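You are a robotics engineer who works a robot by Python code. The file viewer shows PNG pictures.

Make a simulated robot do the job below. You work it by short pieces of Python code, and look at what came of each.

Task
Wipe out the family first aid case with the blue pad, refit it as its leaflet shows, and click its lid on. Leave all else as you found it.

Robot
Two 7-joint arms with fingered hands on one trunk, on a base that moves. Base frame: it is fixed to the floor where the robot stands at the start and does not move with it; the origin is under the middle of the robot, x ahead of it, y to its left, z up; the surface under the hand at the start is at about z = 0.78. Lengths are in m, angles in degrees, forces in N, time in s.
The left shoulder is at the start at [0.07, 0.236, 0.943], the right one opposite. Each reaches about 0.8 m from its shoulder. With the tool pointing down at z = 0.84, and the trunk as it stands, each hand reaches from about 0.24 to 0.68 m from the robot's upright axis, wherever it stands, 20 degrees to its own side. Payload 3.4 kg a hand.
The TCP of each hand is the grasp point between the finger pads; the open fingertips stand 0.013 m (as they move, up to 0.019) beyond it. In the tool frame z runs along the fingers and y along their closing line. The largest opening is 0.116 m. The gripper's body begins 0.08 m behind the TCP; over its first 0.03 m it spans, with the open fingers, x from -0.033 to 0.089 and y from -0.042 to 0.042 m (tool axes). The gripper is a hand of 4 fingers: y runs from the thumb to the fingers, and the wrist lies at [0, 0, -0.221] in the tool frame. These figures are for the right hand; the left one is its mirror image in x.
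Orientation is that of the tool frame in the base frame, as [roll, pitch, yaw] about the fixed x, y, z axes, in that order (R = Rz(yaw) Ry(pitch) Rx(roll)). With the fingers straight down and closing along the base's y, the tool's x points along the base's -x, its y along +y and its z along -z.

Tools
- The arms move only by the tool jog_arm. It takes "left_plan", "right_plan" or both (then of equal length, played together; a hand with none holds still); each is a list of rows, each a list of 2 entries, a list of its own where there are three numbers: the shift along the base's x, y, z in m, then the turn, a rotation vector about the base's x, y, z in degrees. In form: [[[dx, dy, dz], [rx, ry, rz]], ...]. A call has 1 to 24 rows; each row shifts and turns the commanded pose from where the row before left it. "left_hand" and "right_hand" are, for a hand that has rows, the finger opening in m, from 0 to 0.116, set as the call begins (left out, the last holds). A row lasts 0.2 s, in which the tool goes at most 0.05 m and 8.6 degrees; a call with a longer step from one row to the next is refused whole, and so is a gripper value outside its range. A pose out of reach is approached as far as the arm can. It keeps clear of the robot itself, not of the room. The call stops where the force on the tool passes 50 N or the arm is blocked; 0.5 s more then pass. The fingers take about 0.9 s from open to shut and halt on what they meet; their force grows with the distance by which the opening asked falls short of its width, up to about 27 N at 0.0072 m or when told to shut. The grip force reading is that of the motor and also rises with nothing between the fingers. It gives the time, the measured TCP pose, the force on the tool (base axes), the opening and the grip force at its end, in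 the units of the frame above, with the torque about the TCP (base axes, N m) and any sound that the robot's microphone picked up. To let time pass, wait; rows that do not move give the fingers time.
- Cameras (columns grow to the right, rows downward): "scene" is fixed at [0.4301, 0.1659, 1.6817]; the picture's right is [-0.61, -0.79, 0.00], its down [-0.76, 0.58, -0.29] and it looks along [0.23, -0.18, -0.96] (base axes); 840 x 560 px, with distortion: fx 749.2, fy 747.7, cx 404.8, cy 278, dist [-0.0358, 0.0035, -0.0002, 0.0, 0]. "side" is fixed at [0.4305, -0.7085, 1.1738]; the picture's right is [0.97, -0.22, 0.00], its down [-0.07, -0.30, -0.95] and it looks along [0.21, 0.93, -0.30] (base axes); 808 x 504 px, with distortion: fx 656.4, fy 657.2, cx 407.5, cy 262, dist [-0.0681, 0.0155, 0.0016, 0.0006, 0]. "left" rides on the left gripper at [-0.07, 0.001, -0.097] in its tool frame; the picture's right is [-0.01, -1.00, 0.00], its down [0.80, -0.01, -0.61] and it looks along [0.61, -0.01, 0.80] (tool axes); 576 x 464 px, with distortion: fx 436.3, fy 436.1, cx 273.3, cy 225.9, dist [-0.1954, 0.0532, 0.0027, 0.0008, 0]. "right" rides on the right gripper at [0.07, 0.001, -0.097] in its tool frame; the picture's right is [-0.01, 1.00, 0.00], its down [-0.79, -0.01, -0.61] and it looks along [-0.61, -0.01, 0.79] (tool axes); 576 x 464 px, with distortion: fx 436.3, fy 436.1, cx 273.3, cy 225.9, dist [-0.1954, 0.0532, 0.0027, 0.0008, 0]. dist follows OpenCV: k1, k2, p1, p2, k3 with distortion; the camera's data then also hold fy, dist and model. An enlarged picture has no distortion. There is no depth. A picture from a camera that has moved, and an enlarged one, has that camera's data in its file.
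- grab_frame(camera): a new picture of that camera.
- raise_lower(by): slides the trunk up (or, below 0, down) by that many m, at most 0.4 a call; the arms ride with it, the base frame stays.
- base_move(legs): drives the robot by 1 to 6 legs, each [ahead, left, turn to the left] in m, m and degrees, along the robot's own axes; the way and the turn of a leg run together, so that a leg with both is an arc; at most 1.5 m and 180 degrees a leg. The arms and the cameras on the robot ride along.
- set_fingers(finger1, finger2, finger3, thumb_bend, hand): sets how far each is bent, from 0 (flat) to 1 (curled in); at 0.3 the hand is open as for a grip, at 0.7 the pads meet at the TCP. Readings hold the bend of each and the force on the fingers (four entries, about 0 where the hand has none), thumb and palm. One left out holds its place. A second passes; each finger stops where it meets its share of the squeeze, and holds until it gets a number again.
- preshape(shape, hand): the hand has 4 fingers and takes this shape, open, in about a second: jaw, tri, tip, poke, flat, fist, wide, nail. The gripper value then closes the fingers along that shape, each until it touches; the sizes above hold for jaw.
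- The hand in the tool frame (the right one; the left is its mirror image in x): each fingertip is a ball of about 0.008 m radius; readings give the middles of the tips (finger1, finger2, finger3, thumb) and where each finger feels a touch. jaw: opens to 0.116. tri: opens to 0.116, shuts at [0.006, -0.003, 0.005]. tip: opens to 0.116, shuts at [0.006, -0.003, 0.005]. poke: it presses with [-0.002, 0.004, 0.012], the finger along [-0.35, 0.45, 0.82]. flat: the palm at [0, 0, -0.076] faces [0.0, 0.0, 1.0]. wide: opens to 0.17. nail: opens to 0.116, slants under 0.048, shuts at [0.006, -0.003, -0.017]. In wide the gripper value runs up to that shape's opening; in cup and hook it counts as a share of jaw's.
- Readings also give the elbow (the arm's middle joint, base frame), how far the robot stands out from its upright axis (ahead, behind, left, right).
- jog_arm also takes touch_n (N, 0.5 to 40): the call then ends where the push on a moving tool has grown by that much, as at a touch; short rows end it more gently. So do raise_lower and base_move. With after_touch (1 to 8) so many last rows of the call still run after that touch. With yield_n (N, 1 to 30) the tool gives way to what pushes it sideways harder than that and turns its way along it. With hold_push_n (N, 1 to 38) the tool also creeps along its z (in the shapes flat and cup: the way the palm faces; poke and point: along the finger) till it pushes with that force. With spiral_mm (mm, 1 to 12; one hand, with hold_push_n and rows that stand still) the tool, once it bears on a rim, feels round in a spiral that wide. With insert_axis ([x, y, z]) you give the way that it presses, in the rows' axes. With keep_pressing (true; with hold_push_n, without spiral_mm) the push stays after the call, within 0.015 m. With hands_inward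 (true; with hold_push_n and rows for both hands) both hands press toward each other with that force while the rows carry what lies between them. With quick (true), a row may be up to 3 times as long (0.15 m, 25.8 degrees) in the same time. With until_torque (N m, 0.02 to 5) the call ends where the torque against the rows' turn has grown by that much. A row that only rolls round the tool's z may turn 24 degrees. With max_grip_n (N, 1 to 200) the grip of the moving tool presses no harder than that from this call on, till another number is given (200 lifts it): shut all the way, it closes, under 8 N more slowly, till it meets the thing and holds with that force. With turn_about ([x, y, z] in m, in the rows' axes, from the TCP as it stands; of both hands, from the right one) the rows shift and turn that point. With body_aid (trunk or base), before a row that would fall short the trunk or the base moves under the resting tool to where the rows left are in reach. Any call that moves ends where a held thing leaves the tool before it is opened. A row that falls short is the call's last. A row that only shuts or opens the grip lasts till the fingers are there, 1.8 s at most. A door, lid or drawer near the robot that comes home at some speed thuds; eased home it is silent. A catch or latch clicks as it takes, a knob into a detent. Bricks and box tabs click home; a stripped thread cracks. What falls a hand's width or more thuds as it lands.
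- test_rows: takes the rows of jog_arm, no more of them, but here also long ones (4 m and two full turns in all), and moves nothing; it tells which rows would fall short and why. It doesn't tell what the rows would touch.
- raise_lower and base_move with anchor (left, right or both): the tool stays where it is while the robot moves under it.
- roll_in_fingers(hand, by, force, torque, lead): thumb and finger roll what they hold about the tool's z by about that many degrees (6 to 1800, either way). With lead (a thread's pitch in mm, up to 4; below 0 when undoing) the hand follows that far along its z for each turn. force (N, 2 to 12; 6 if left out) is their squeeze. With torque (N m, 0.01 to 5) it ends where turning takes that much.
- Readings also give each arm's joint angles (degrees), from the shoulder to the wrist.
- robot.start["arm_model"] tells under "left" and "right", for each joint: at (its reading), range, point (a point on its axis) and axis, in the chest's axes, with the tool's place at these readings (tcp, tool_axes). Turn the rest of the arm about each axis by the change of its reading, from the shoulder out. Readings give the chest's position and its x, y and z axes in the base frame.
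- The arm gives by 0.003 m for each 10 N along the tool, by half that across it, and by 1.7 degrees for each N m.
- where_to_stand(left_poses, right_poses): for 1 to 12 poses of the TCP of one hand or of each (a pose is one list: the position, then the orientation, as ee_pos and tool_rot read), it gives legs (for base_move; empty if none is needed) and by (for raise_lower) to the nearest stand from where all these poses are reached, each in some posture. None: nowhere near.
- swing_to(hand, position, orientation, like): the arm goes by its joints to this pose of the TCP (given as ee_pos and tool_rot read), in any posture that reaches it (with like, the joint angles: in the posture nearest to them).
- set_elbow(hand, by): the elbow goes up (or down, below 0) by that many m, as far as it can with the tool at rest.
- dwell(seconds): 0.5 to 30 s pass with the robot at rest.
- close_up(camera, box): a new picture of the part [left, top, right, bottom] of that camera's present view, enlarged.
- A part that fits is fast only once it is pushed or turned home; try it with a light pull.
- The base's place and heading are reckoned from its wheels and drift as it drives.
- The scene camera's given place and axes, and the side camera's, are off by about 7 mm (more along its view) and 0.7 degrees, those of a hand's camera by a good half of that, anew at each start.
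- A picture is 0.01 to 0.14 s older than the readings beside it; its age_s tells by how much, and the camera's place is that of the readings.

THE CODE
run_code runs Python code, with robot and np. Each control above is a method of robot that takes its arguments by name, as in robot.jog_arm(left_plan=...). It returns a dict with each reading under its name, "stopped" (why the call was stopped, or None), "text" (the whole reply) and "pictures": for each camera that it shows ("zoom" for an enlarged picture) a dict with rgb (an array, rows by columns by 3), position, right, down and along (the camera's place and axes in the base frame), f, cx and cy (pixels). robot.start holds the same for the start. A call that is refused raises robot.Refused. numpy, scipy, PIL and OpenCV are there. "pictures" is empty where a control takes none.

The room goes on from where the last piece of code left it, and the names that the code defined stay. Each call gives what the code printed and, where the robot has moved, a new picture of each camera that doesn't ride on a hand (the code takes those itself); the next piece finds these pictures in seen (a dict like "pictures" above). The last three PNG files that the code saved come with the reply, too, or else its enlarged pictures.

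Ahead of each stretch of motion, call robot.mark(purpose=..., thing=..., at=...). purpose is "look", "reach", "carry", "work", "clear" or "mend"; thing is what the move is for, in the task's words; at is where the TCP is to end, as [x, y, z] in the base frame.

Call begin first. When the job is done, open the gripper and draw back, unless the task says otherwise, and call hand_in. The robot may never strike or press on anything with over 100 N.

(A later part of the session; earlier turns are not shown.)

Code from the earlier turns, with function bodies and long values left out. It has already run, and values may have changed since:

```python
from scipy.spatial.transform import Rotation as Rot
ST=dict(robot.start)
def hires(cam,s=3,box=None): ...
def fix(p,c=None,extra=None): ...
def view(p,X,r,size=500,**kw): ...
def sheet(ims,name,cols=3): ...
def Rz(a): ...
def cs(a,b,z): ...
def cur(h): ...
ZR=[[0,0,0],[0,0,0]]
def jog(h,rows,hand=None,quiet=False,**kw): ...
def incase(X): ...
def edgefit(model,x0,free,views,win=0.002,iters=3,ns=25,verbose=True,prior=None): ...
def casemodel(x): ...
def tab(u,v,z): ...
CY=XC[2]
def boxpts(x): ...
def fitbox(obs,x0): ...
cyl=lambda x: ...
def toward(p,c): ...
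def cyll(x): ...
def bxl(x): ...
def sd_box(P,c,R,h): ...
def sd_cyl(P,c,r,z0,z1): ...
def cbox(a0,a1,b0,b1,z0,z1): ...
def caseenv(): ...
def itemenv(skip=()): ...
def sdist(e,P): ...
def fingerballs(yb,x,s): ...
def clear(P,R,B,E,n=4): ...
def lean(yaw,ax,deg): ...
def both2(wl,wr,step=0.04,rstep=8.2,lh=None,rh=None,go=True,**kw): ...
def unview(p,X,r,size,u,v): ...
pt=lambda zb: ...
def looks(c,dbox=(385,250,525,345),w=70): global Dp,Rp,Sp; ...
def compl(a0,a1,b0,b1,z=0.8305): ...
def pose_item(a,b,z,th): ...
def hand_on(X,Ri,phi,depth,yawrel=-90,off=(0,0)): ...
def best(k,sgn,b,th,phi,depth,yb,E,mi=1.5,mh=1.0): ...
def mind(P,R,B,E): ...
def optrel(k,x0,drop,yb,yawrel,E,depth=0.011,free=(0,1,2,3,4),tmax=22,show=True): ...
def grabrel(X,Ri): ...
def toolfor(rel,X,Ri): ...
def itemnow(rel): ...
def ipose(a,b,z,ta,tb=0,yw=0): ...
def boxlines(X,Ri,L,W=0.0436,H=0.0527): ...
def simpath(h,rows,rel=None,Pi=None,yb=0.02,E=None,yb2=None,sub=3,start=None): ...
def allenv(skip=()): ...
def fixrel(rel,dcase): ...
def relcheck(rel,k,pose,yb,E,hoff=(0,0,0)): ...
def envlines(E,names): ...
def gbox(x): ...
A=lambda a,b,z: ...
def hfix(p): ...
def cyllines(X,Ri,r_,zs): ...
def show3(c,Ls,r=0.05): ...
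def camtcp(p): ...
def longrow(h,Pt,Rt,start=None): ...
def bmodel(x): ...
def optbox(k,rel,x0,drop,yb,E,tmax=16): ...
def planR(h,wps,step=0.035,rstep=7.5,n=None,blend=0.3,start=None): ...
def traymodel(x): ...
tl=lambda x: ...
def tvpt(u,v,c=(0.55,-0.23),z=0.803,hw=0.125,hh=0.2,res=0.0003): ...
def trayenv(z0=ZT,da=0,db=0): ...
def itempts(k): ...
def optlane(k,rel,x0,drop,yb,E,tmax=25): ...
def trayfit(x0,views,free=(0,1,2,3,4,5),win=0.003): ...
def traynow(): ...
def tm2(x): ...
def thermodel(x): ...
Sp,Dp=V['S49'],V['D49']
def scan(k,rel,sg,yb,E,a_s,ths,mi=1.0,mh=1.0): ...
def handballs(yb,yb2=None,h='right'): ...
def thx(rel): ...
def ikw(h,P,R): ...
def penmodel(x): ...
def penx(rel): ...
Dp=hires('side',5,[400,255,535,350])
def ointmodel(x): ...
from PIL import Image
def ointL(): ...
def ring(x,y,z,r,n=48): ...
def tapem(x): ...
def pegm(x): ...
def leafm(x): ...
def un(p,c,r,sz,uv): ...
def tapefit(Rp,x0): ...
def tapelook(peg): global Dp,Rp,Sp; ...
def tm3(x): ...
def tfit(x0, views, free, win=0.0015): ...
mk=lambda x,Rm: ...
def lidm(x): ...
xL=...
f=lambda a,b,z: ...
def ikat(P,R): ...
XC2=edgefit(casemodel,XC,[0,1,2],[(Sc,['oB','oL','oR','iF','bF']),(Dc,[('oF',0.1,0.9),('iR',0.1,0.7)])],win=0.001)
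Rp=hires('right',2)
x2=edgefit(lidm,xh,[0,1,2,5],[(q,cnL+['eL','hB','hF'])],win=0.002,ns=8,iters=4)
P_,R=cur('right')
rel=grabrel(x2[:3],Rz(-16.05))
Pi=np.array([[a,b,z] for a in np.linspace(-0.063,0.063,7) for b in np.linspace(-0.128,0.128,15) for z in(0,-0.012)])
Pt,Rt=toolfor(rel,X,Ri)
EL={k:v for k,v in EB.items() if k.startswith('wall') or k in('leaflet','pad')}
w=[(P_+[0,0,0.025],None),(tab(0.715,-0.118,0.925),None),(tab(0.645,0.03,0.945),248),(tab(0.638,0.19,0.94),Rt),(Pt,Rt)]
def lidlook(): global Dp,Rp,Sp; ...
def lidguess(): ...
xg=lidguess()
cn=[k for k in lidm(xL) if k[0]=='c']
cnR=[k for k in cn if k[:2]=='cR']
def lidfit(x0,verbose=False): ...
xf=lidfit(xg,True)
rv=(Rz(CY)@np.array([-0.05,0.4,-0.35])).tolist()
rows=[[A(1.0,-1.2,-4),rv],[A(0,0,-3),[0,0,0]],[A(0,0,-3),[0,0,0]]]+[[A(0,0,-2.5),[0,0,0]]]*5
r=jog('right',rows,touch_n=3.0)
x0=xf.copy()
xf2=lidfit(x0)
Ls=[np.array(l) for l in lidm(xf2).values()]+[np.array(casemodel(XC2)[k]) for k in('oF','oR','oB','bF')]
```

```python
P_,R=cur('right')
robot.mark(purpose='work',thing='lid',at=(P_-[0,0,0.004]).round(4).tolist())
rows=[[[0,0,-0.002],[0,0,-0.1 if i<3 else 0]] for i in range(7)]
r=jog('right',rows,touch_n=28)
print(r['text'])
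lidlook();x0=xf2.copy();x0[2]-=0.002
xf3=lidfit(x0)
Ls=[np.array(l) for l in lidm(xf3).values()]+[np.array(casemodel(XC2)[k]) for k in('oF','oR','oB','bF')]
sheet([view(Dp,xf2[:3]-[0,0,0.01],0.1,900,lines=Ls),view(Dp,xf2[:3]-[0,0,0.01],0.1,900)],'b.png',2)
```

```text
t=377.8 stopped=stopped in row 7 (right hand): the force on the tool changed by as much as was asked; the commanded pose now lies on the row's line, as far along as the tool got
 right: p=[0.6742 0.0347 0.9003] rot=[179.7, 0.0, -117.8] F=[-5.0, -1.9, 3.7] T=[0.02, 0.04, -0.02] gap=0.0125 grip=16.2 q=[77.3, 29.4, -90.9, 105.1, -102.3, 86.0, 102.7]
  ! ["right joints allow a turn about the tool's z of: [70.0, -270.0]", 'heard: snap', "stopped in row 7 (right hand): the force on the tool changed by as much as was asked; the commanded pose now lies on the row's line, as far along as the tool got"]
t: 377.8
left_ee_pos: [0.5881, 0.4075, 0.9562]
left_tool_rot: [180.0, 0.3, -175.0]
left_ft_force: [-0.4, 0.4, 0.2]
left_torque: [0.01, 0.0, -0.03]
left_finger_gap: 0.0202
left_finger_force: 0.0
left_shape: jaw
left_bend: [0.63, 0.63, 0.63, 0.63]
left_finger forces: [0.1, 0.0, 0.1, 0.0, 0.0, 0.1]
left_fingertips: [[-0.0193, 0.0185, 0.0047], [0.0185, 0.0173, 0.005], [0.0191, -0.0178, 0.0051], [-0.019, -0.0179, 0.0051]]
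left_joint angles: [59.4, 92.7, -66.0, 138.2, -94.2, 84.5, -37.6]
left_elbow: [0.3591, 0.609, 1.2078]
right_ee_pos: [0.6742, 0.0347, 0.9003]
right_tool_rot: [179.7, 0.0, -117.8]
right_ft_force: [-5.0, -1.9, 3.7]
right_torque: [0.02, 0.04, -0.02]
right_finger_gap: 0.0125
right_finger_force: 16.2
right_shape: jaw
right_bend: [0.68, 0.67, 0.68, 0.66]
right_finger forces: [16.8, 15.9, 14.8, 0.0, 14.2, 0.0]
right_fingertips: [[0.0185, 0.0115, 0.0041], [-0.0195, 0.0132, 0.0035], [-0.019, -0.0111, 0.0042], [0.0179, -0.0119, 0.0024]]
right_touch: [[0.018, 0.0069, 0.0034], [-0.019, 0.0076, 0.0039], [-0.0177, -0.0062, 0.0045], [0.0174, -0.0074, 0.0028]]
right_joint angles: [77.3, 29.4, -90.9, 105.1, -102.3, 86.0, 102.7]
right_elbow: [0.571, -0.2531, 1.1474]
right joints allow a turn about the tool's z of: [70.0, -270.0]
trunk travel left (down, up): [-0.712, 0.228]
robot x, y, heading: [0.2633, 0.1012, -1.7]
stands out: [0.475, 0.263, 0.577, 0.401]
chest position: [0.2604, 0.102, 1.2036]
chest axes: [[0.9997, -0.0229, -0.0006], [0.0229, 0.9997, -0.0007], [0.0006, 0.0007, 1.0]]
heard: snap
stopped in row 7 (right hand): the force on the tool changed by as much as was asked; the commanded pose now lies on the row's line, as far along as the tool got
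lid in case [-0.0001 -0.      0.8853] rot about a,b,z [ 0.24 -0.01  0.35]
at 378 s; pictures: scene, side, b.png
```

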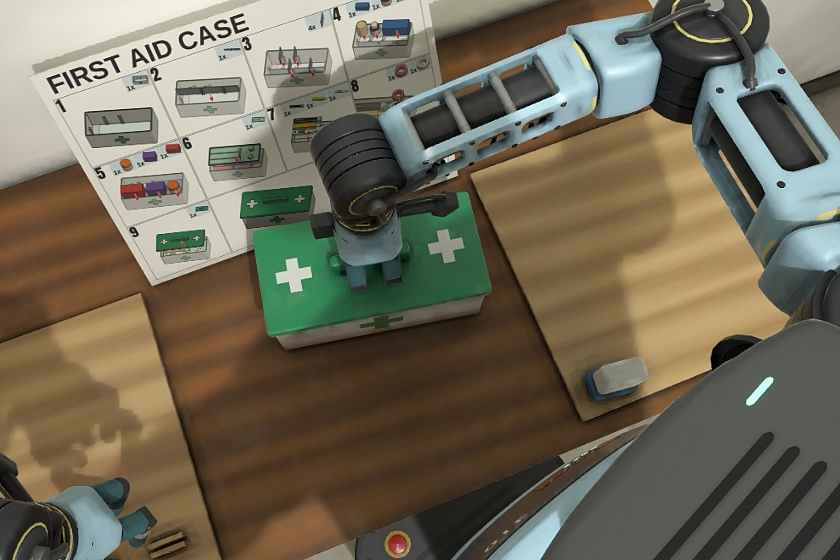

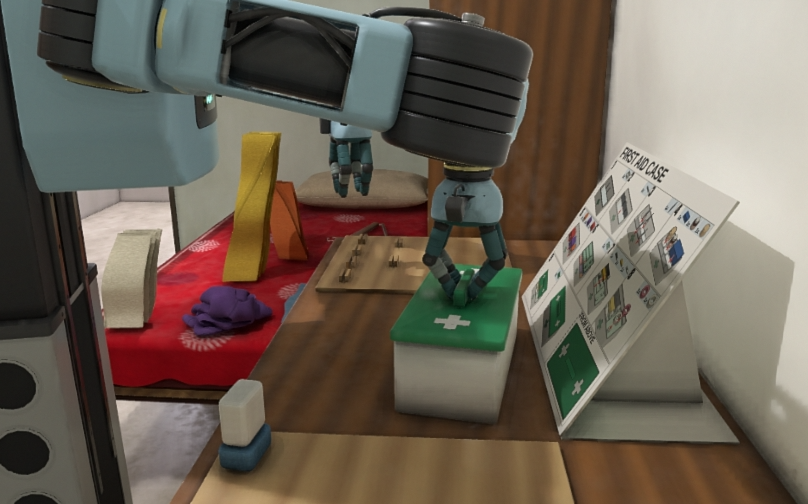

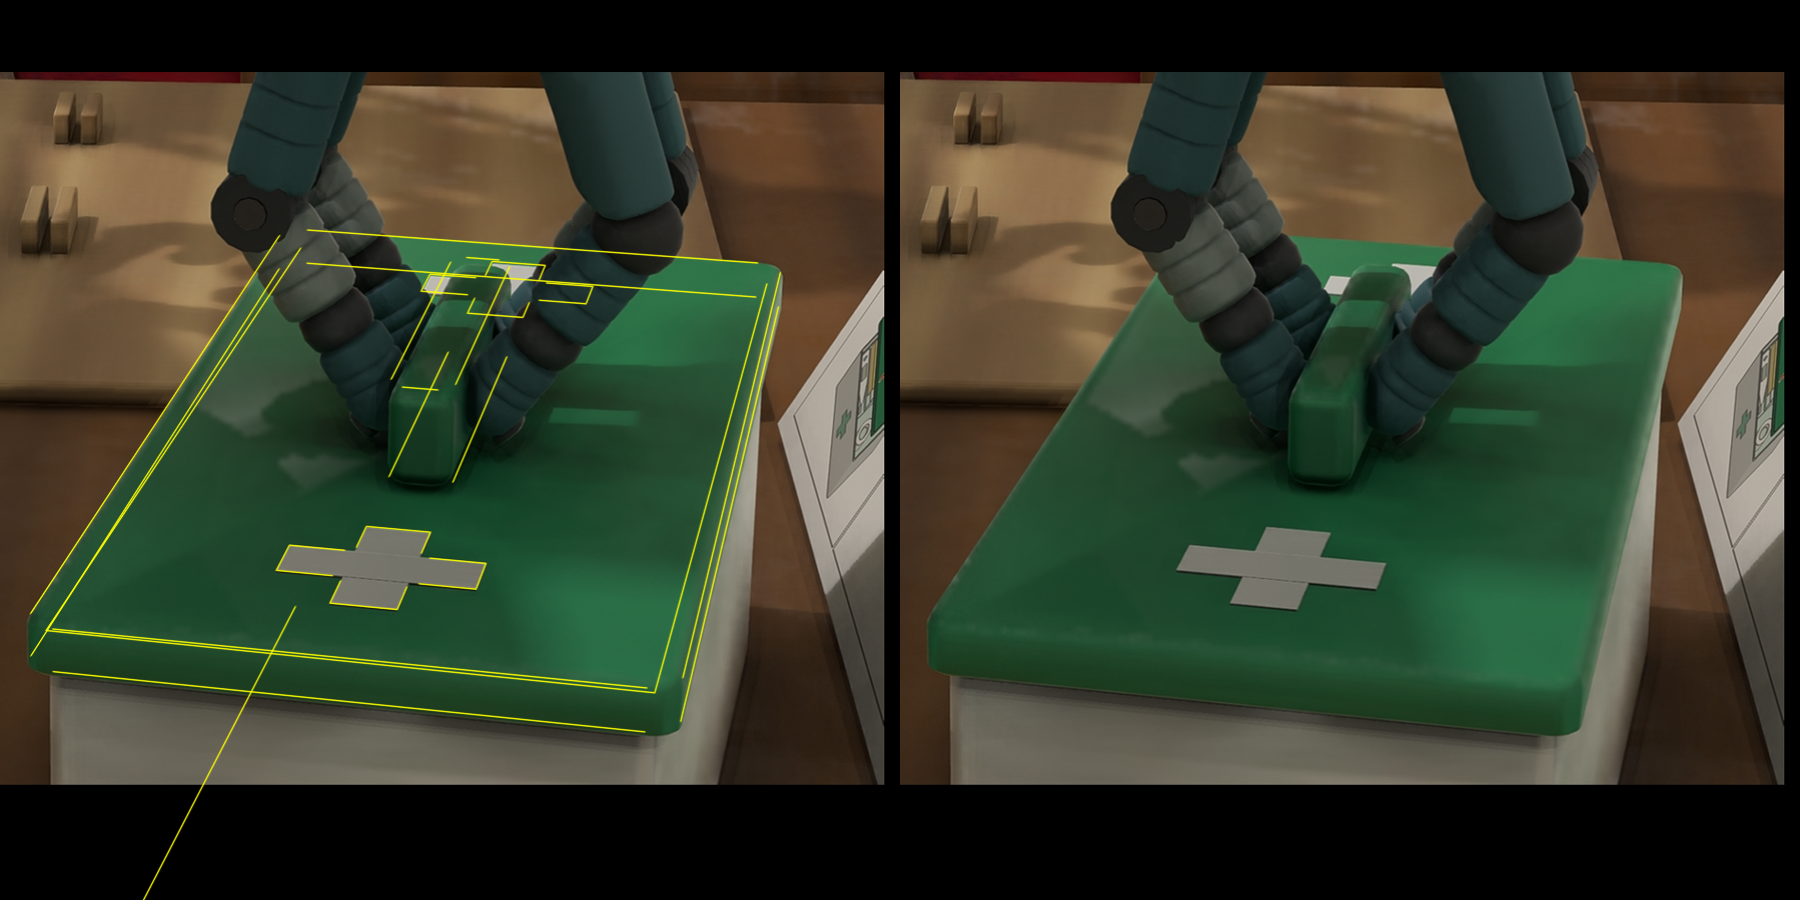

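```python
P_,R=cur('right')
robot.mark(purpose='work',thing='lid',at=(P_+[0,0,0.003]).round(4).tolist())
rows=[[[-0.0005,-0.0002,0.0012],[0,0,0]],[[0,0,0.0012],[0,0,0]],[[0,0,0.001],[0,0,0]],ZR,ZR,ZR]
r=jog('right',rows)
print(ST['right_mean force'])
lidlook();xf4=lidfit(xf3)
XC3=edgefit(casemodel,XC2,[0,1,2],[(Sp,['bF'])],win=0.001,prior=np.r_[0.01,0.01,1,np.ones(5)]);print(XC3-XC2)
```

```text
t=379.1 stopped=None
 right: p=[0.6741 0.0346 0.9007] rot=[179.6, -0.1, -117.9] F=[-2.7, -0.5, -4.5] T=[0.0, 0.04, -0.02] gap=0.0122 grip=16.0 q=[77.4, 29.5, -90.8, 105.5, -102.3, 86.1, 103.0]
  ! ["right joints allow a turn about the tool's z of: [70.0, -270.0]"]
[-1.64, -0.34, -4.01]
lid in case [-0.0001  0.      0.8853] rot about a,b,z [ 0.23 -0.02  0.35]
{'sc:bF': (25, 0.01, 0.02)}
[ 0.0001 -0.0001 -0.0159  0.      0.      0.      0.      0.    ]
at 379 s; pictures: scene, side, 2061_zoom.png, 2062_zoom.png, 2063_zoom.png
```

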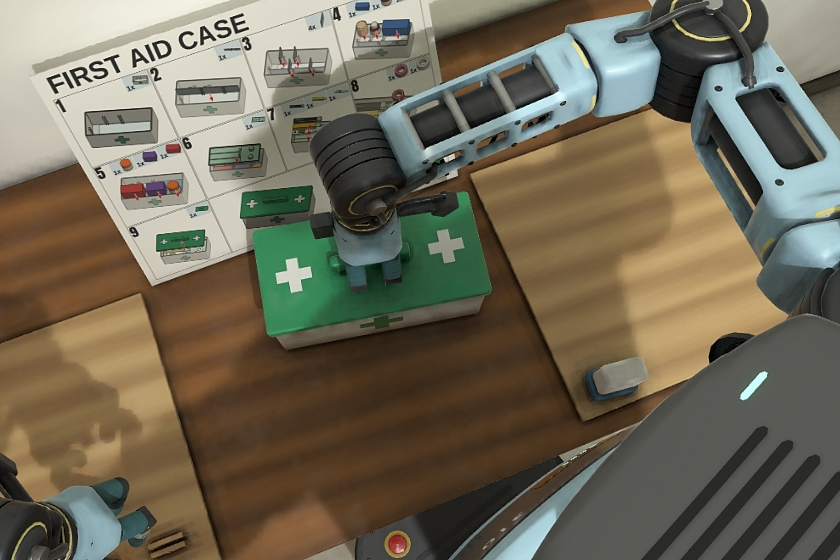

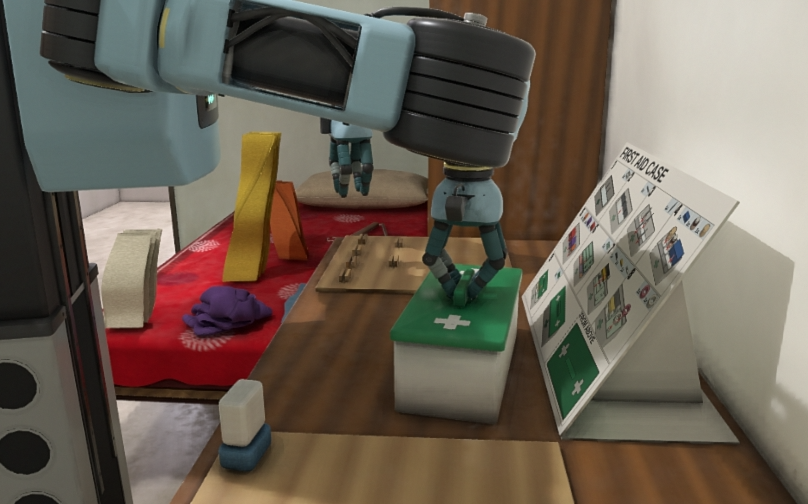

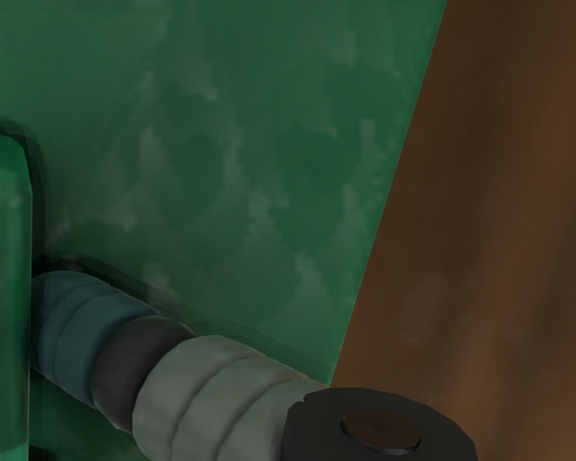

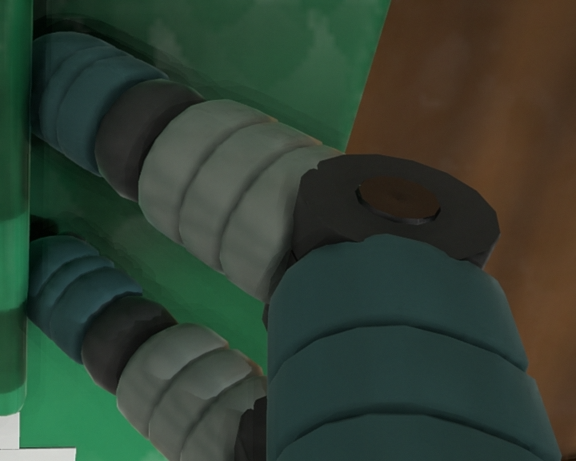

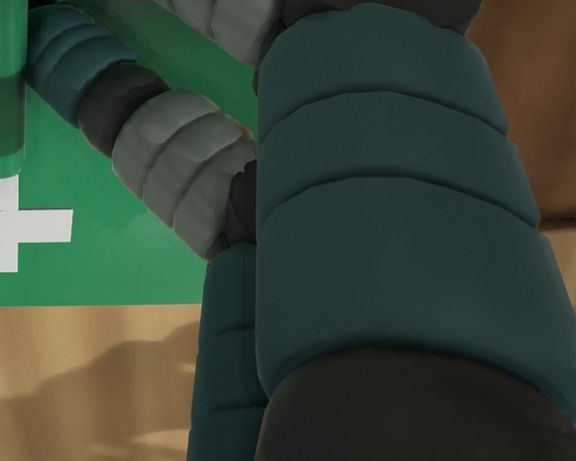

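```python
P_,R=cur('right')
end=tab(0.585,0.04,0.985)
robot.mark(purpose='clear',thing='lid',at=end.round(4).tolist())
r1=[ZR,[[0,0,0.006],[0,0,0]],[[0,0,0.02],[0,0,0]]]
P1=P_+[0,0,0.026]
rows=r1+planR('right',[(P1+np.array(A(-5,-15,30)),None),(end,None)],step=0.032,start=(P1,R))
print(np.round([r[0] for r in rows],3))
jog('right',rows,hand=0.06)
Sp=fix(hires('scene',6,[240,180,505,360]));Dp=fix(hires('side',6,[380,235,540,430]))
xf5=lidfit(xf4)
Image.fromarray(Sp['rgb']).save('a.png');Image.fromarray(Dp['rgb']).save('b.png')
```

```text
[[ 0.     0.     0.   ]
 [ 0.     0.     0.006]
 [ 0.     0.     0.02 ]
 [-0.006 -0.006  0.016]
 [-0.013 -0.018  0.017]
 [-0.015 -0.025  0.005]
 [-0.015 -0.025  0.005]
 [-0.015 -0.025  0.005]
 [-0.015 -0.025  0.005]
 [-0.015 -0.025  0.005]
 [-0.006 -0.01   0.002]]
t=382.7 stopped=None
 right: p=[ 0.5732 -0.1229  0.985 ] rot=[179.7, 0.1, -117.7] F=[0.6, -0.3, 0.4] T=[0.03, 0.02, 0.01] gap=0.059 grip=0.1 q=[81.4, 72.8, -80.5, 141.2, -90.4, 92.6, 94.7]
  ! ["right joints allow a turn about the tool's z of: [70.0, -260.0]"]
lid in case [-0.0001  0.      0.8853] rot about a,b,z [ 0.24 -0.01  0.35]
at 383 s; pictures: scene, side, a.png, b.png
```

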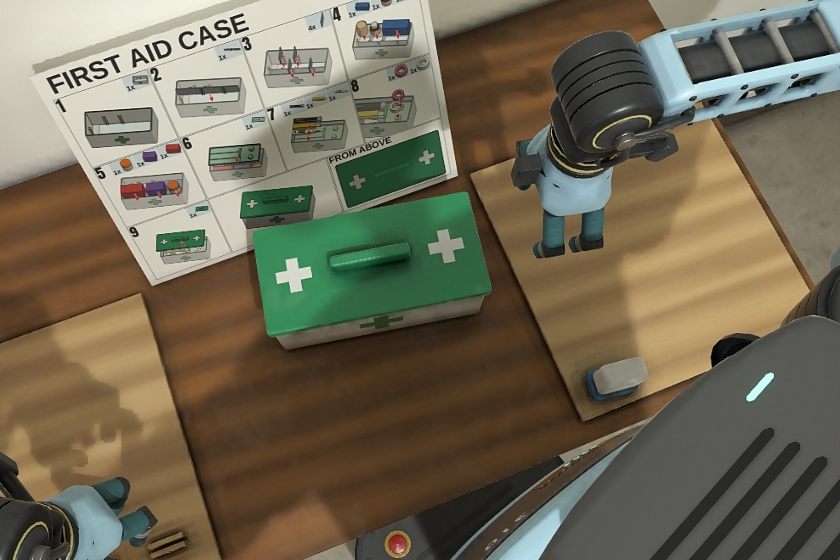

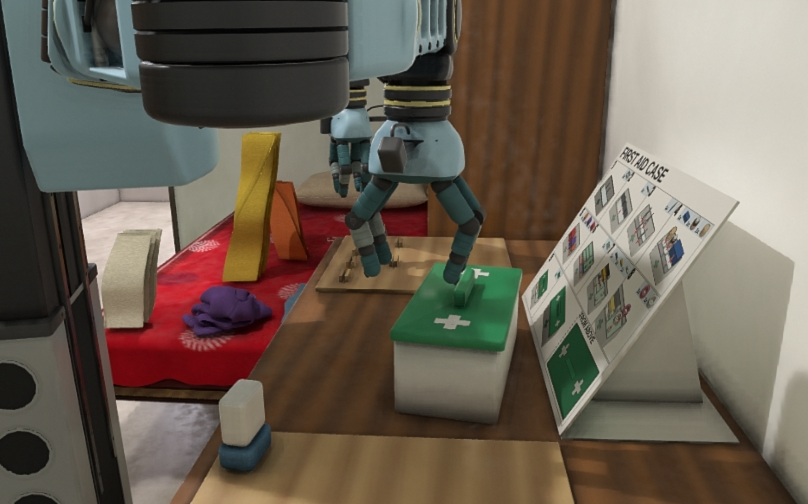

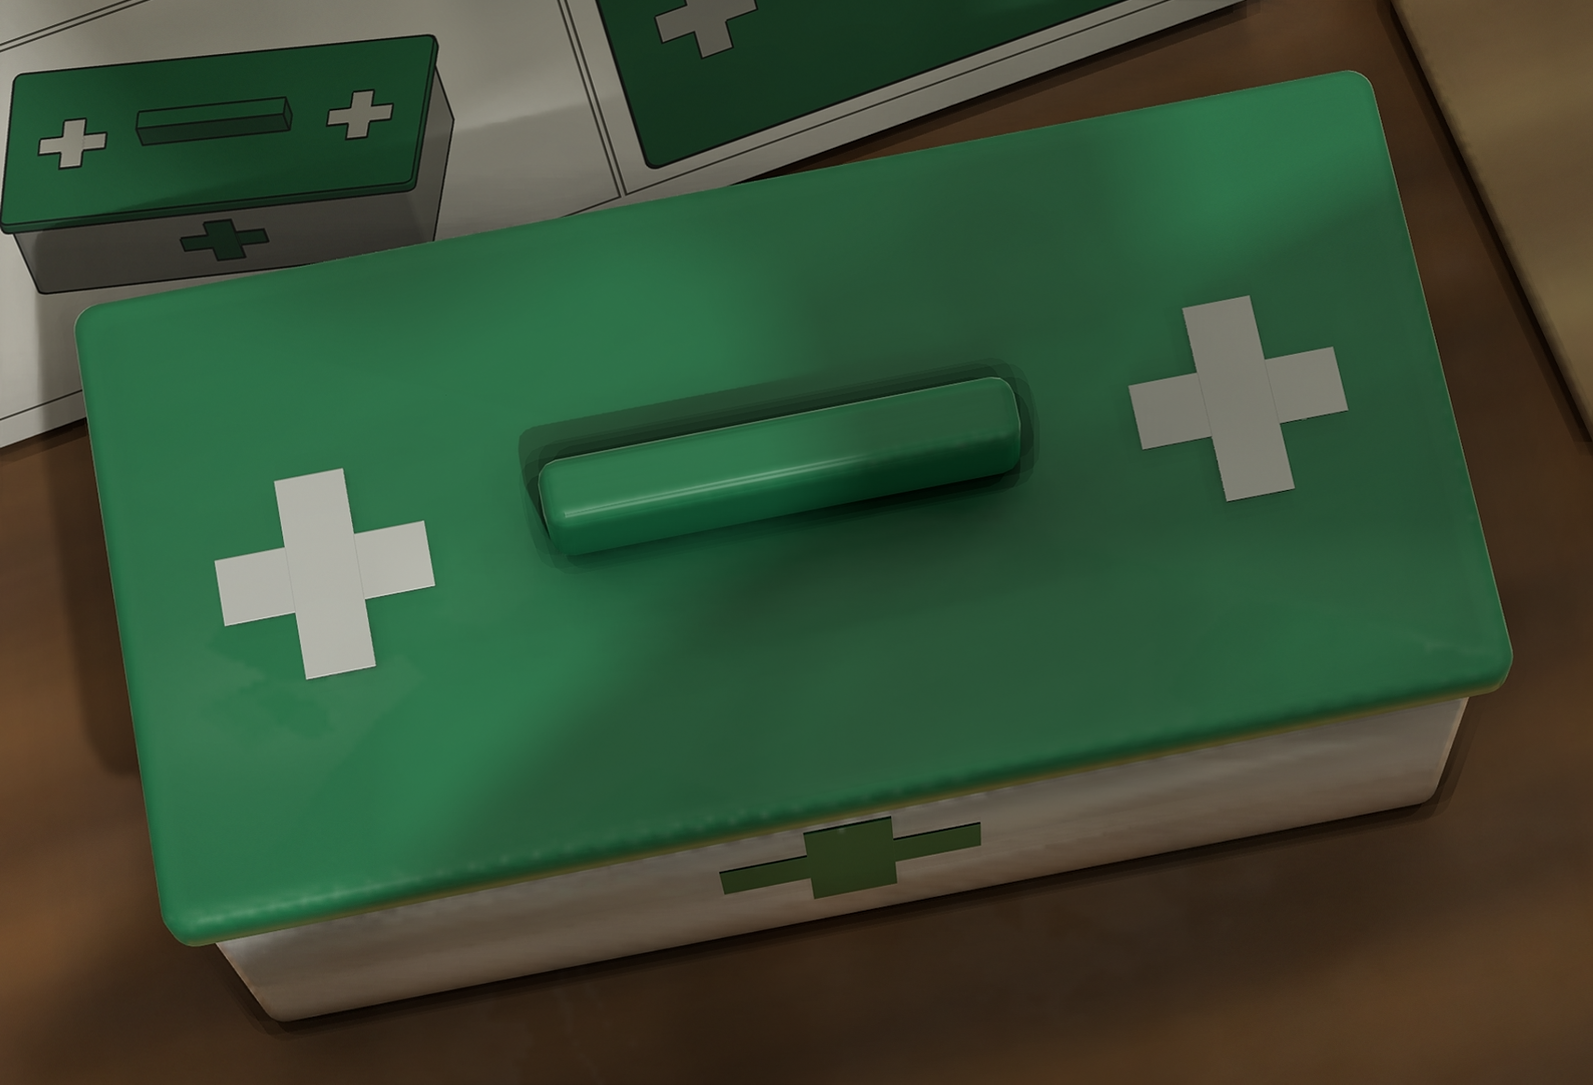

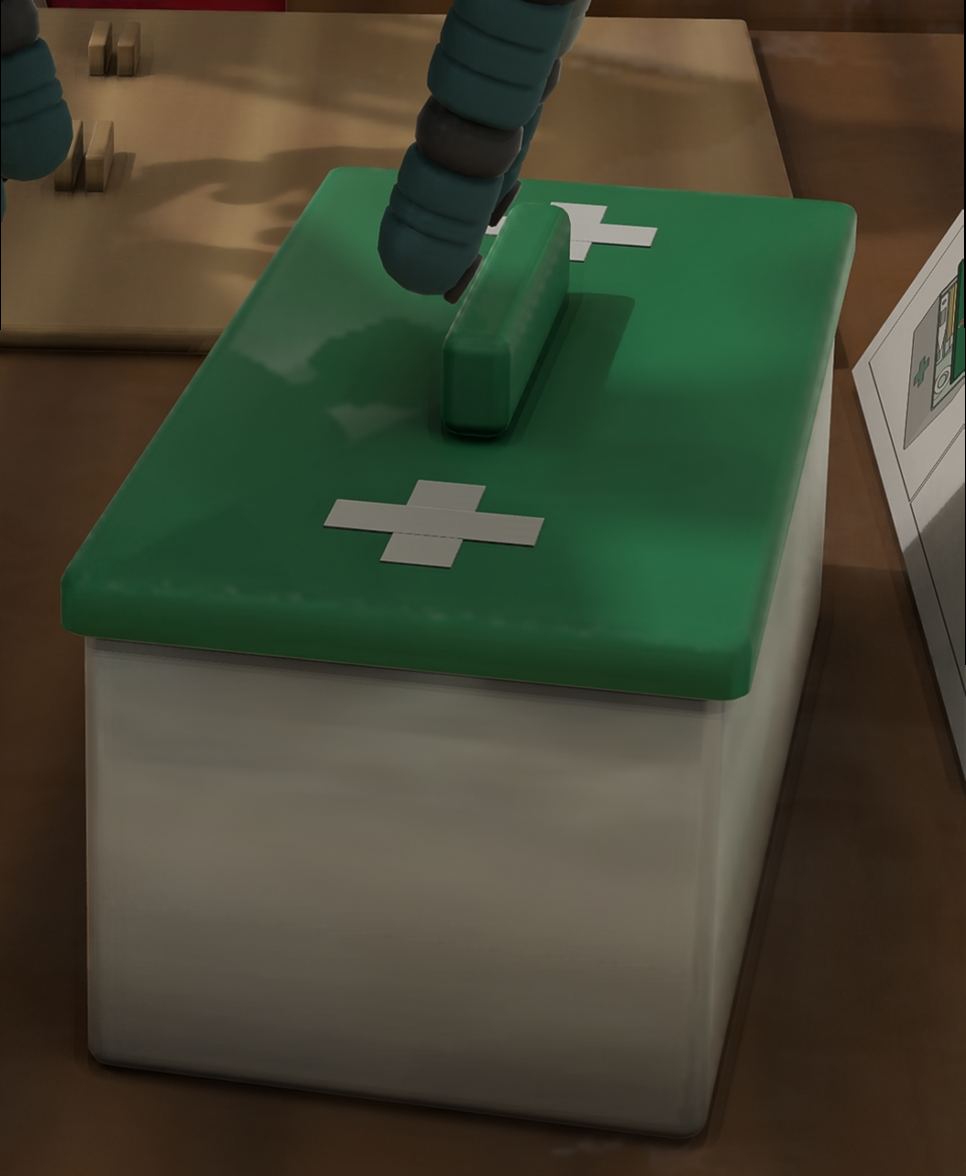

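Request:
hand_in()

```text
Handed in.
```

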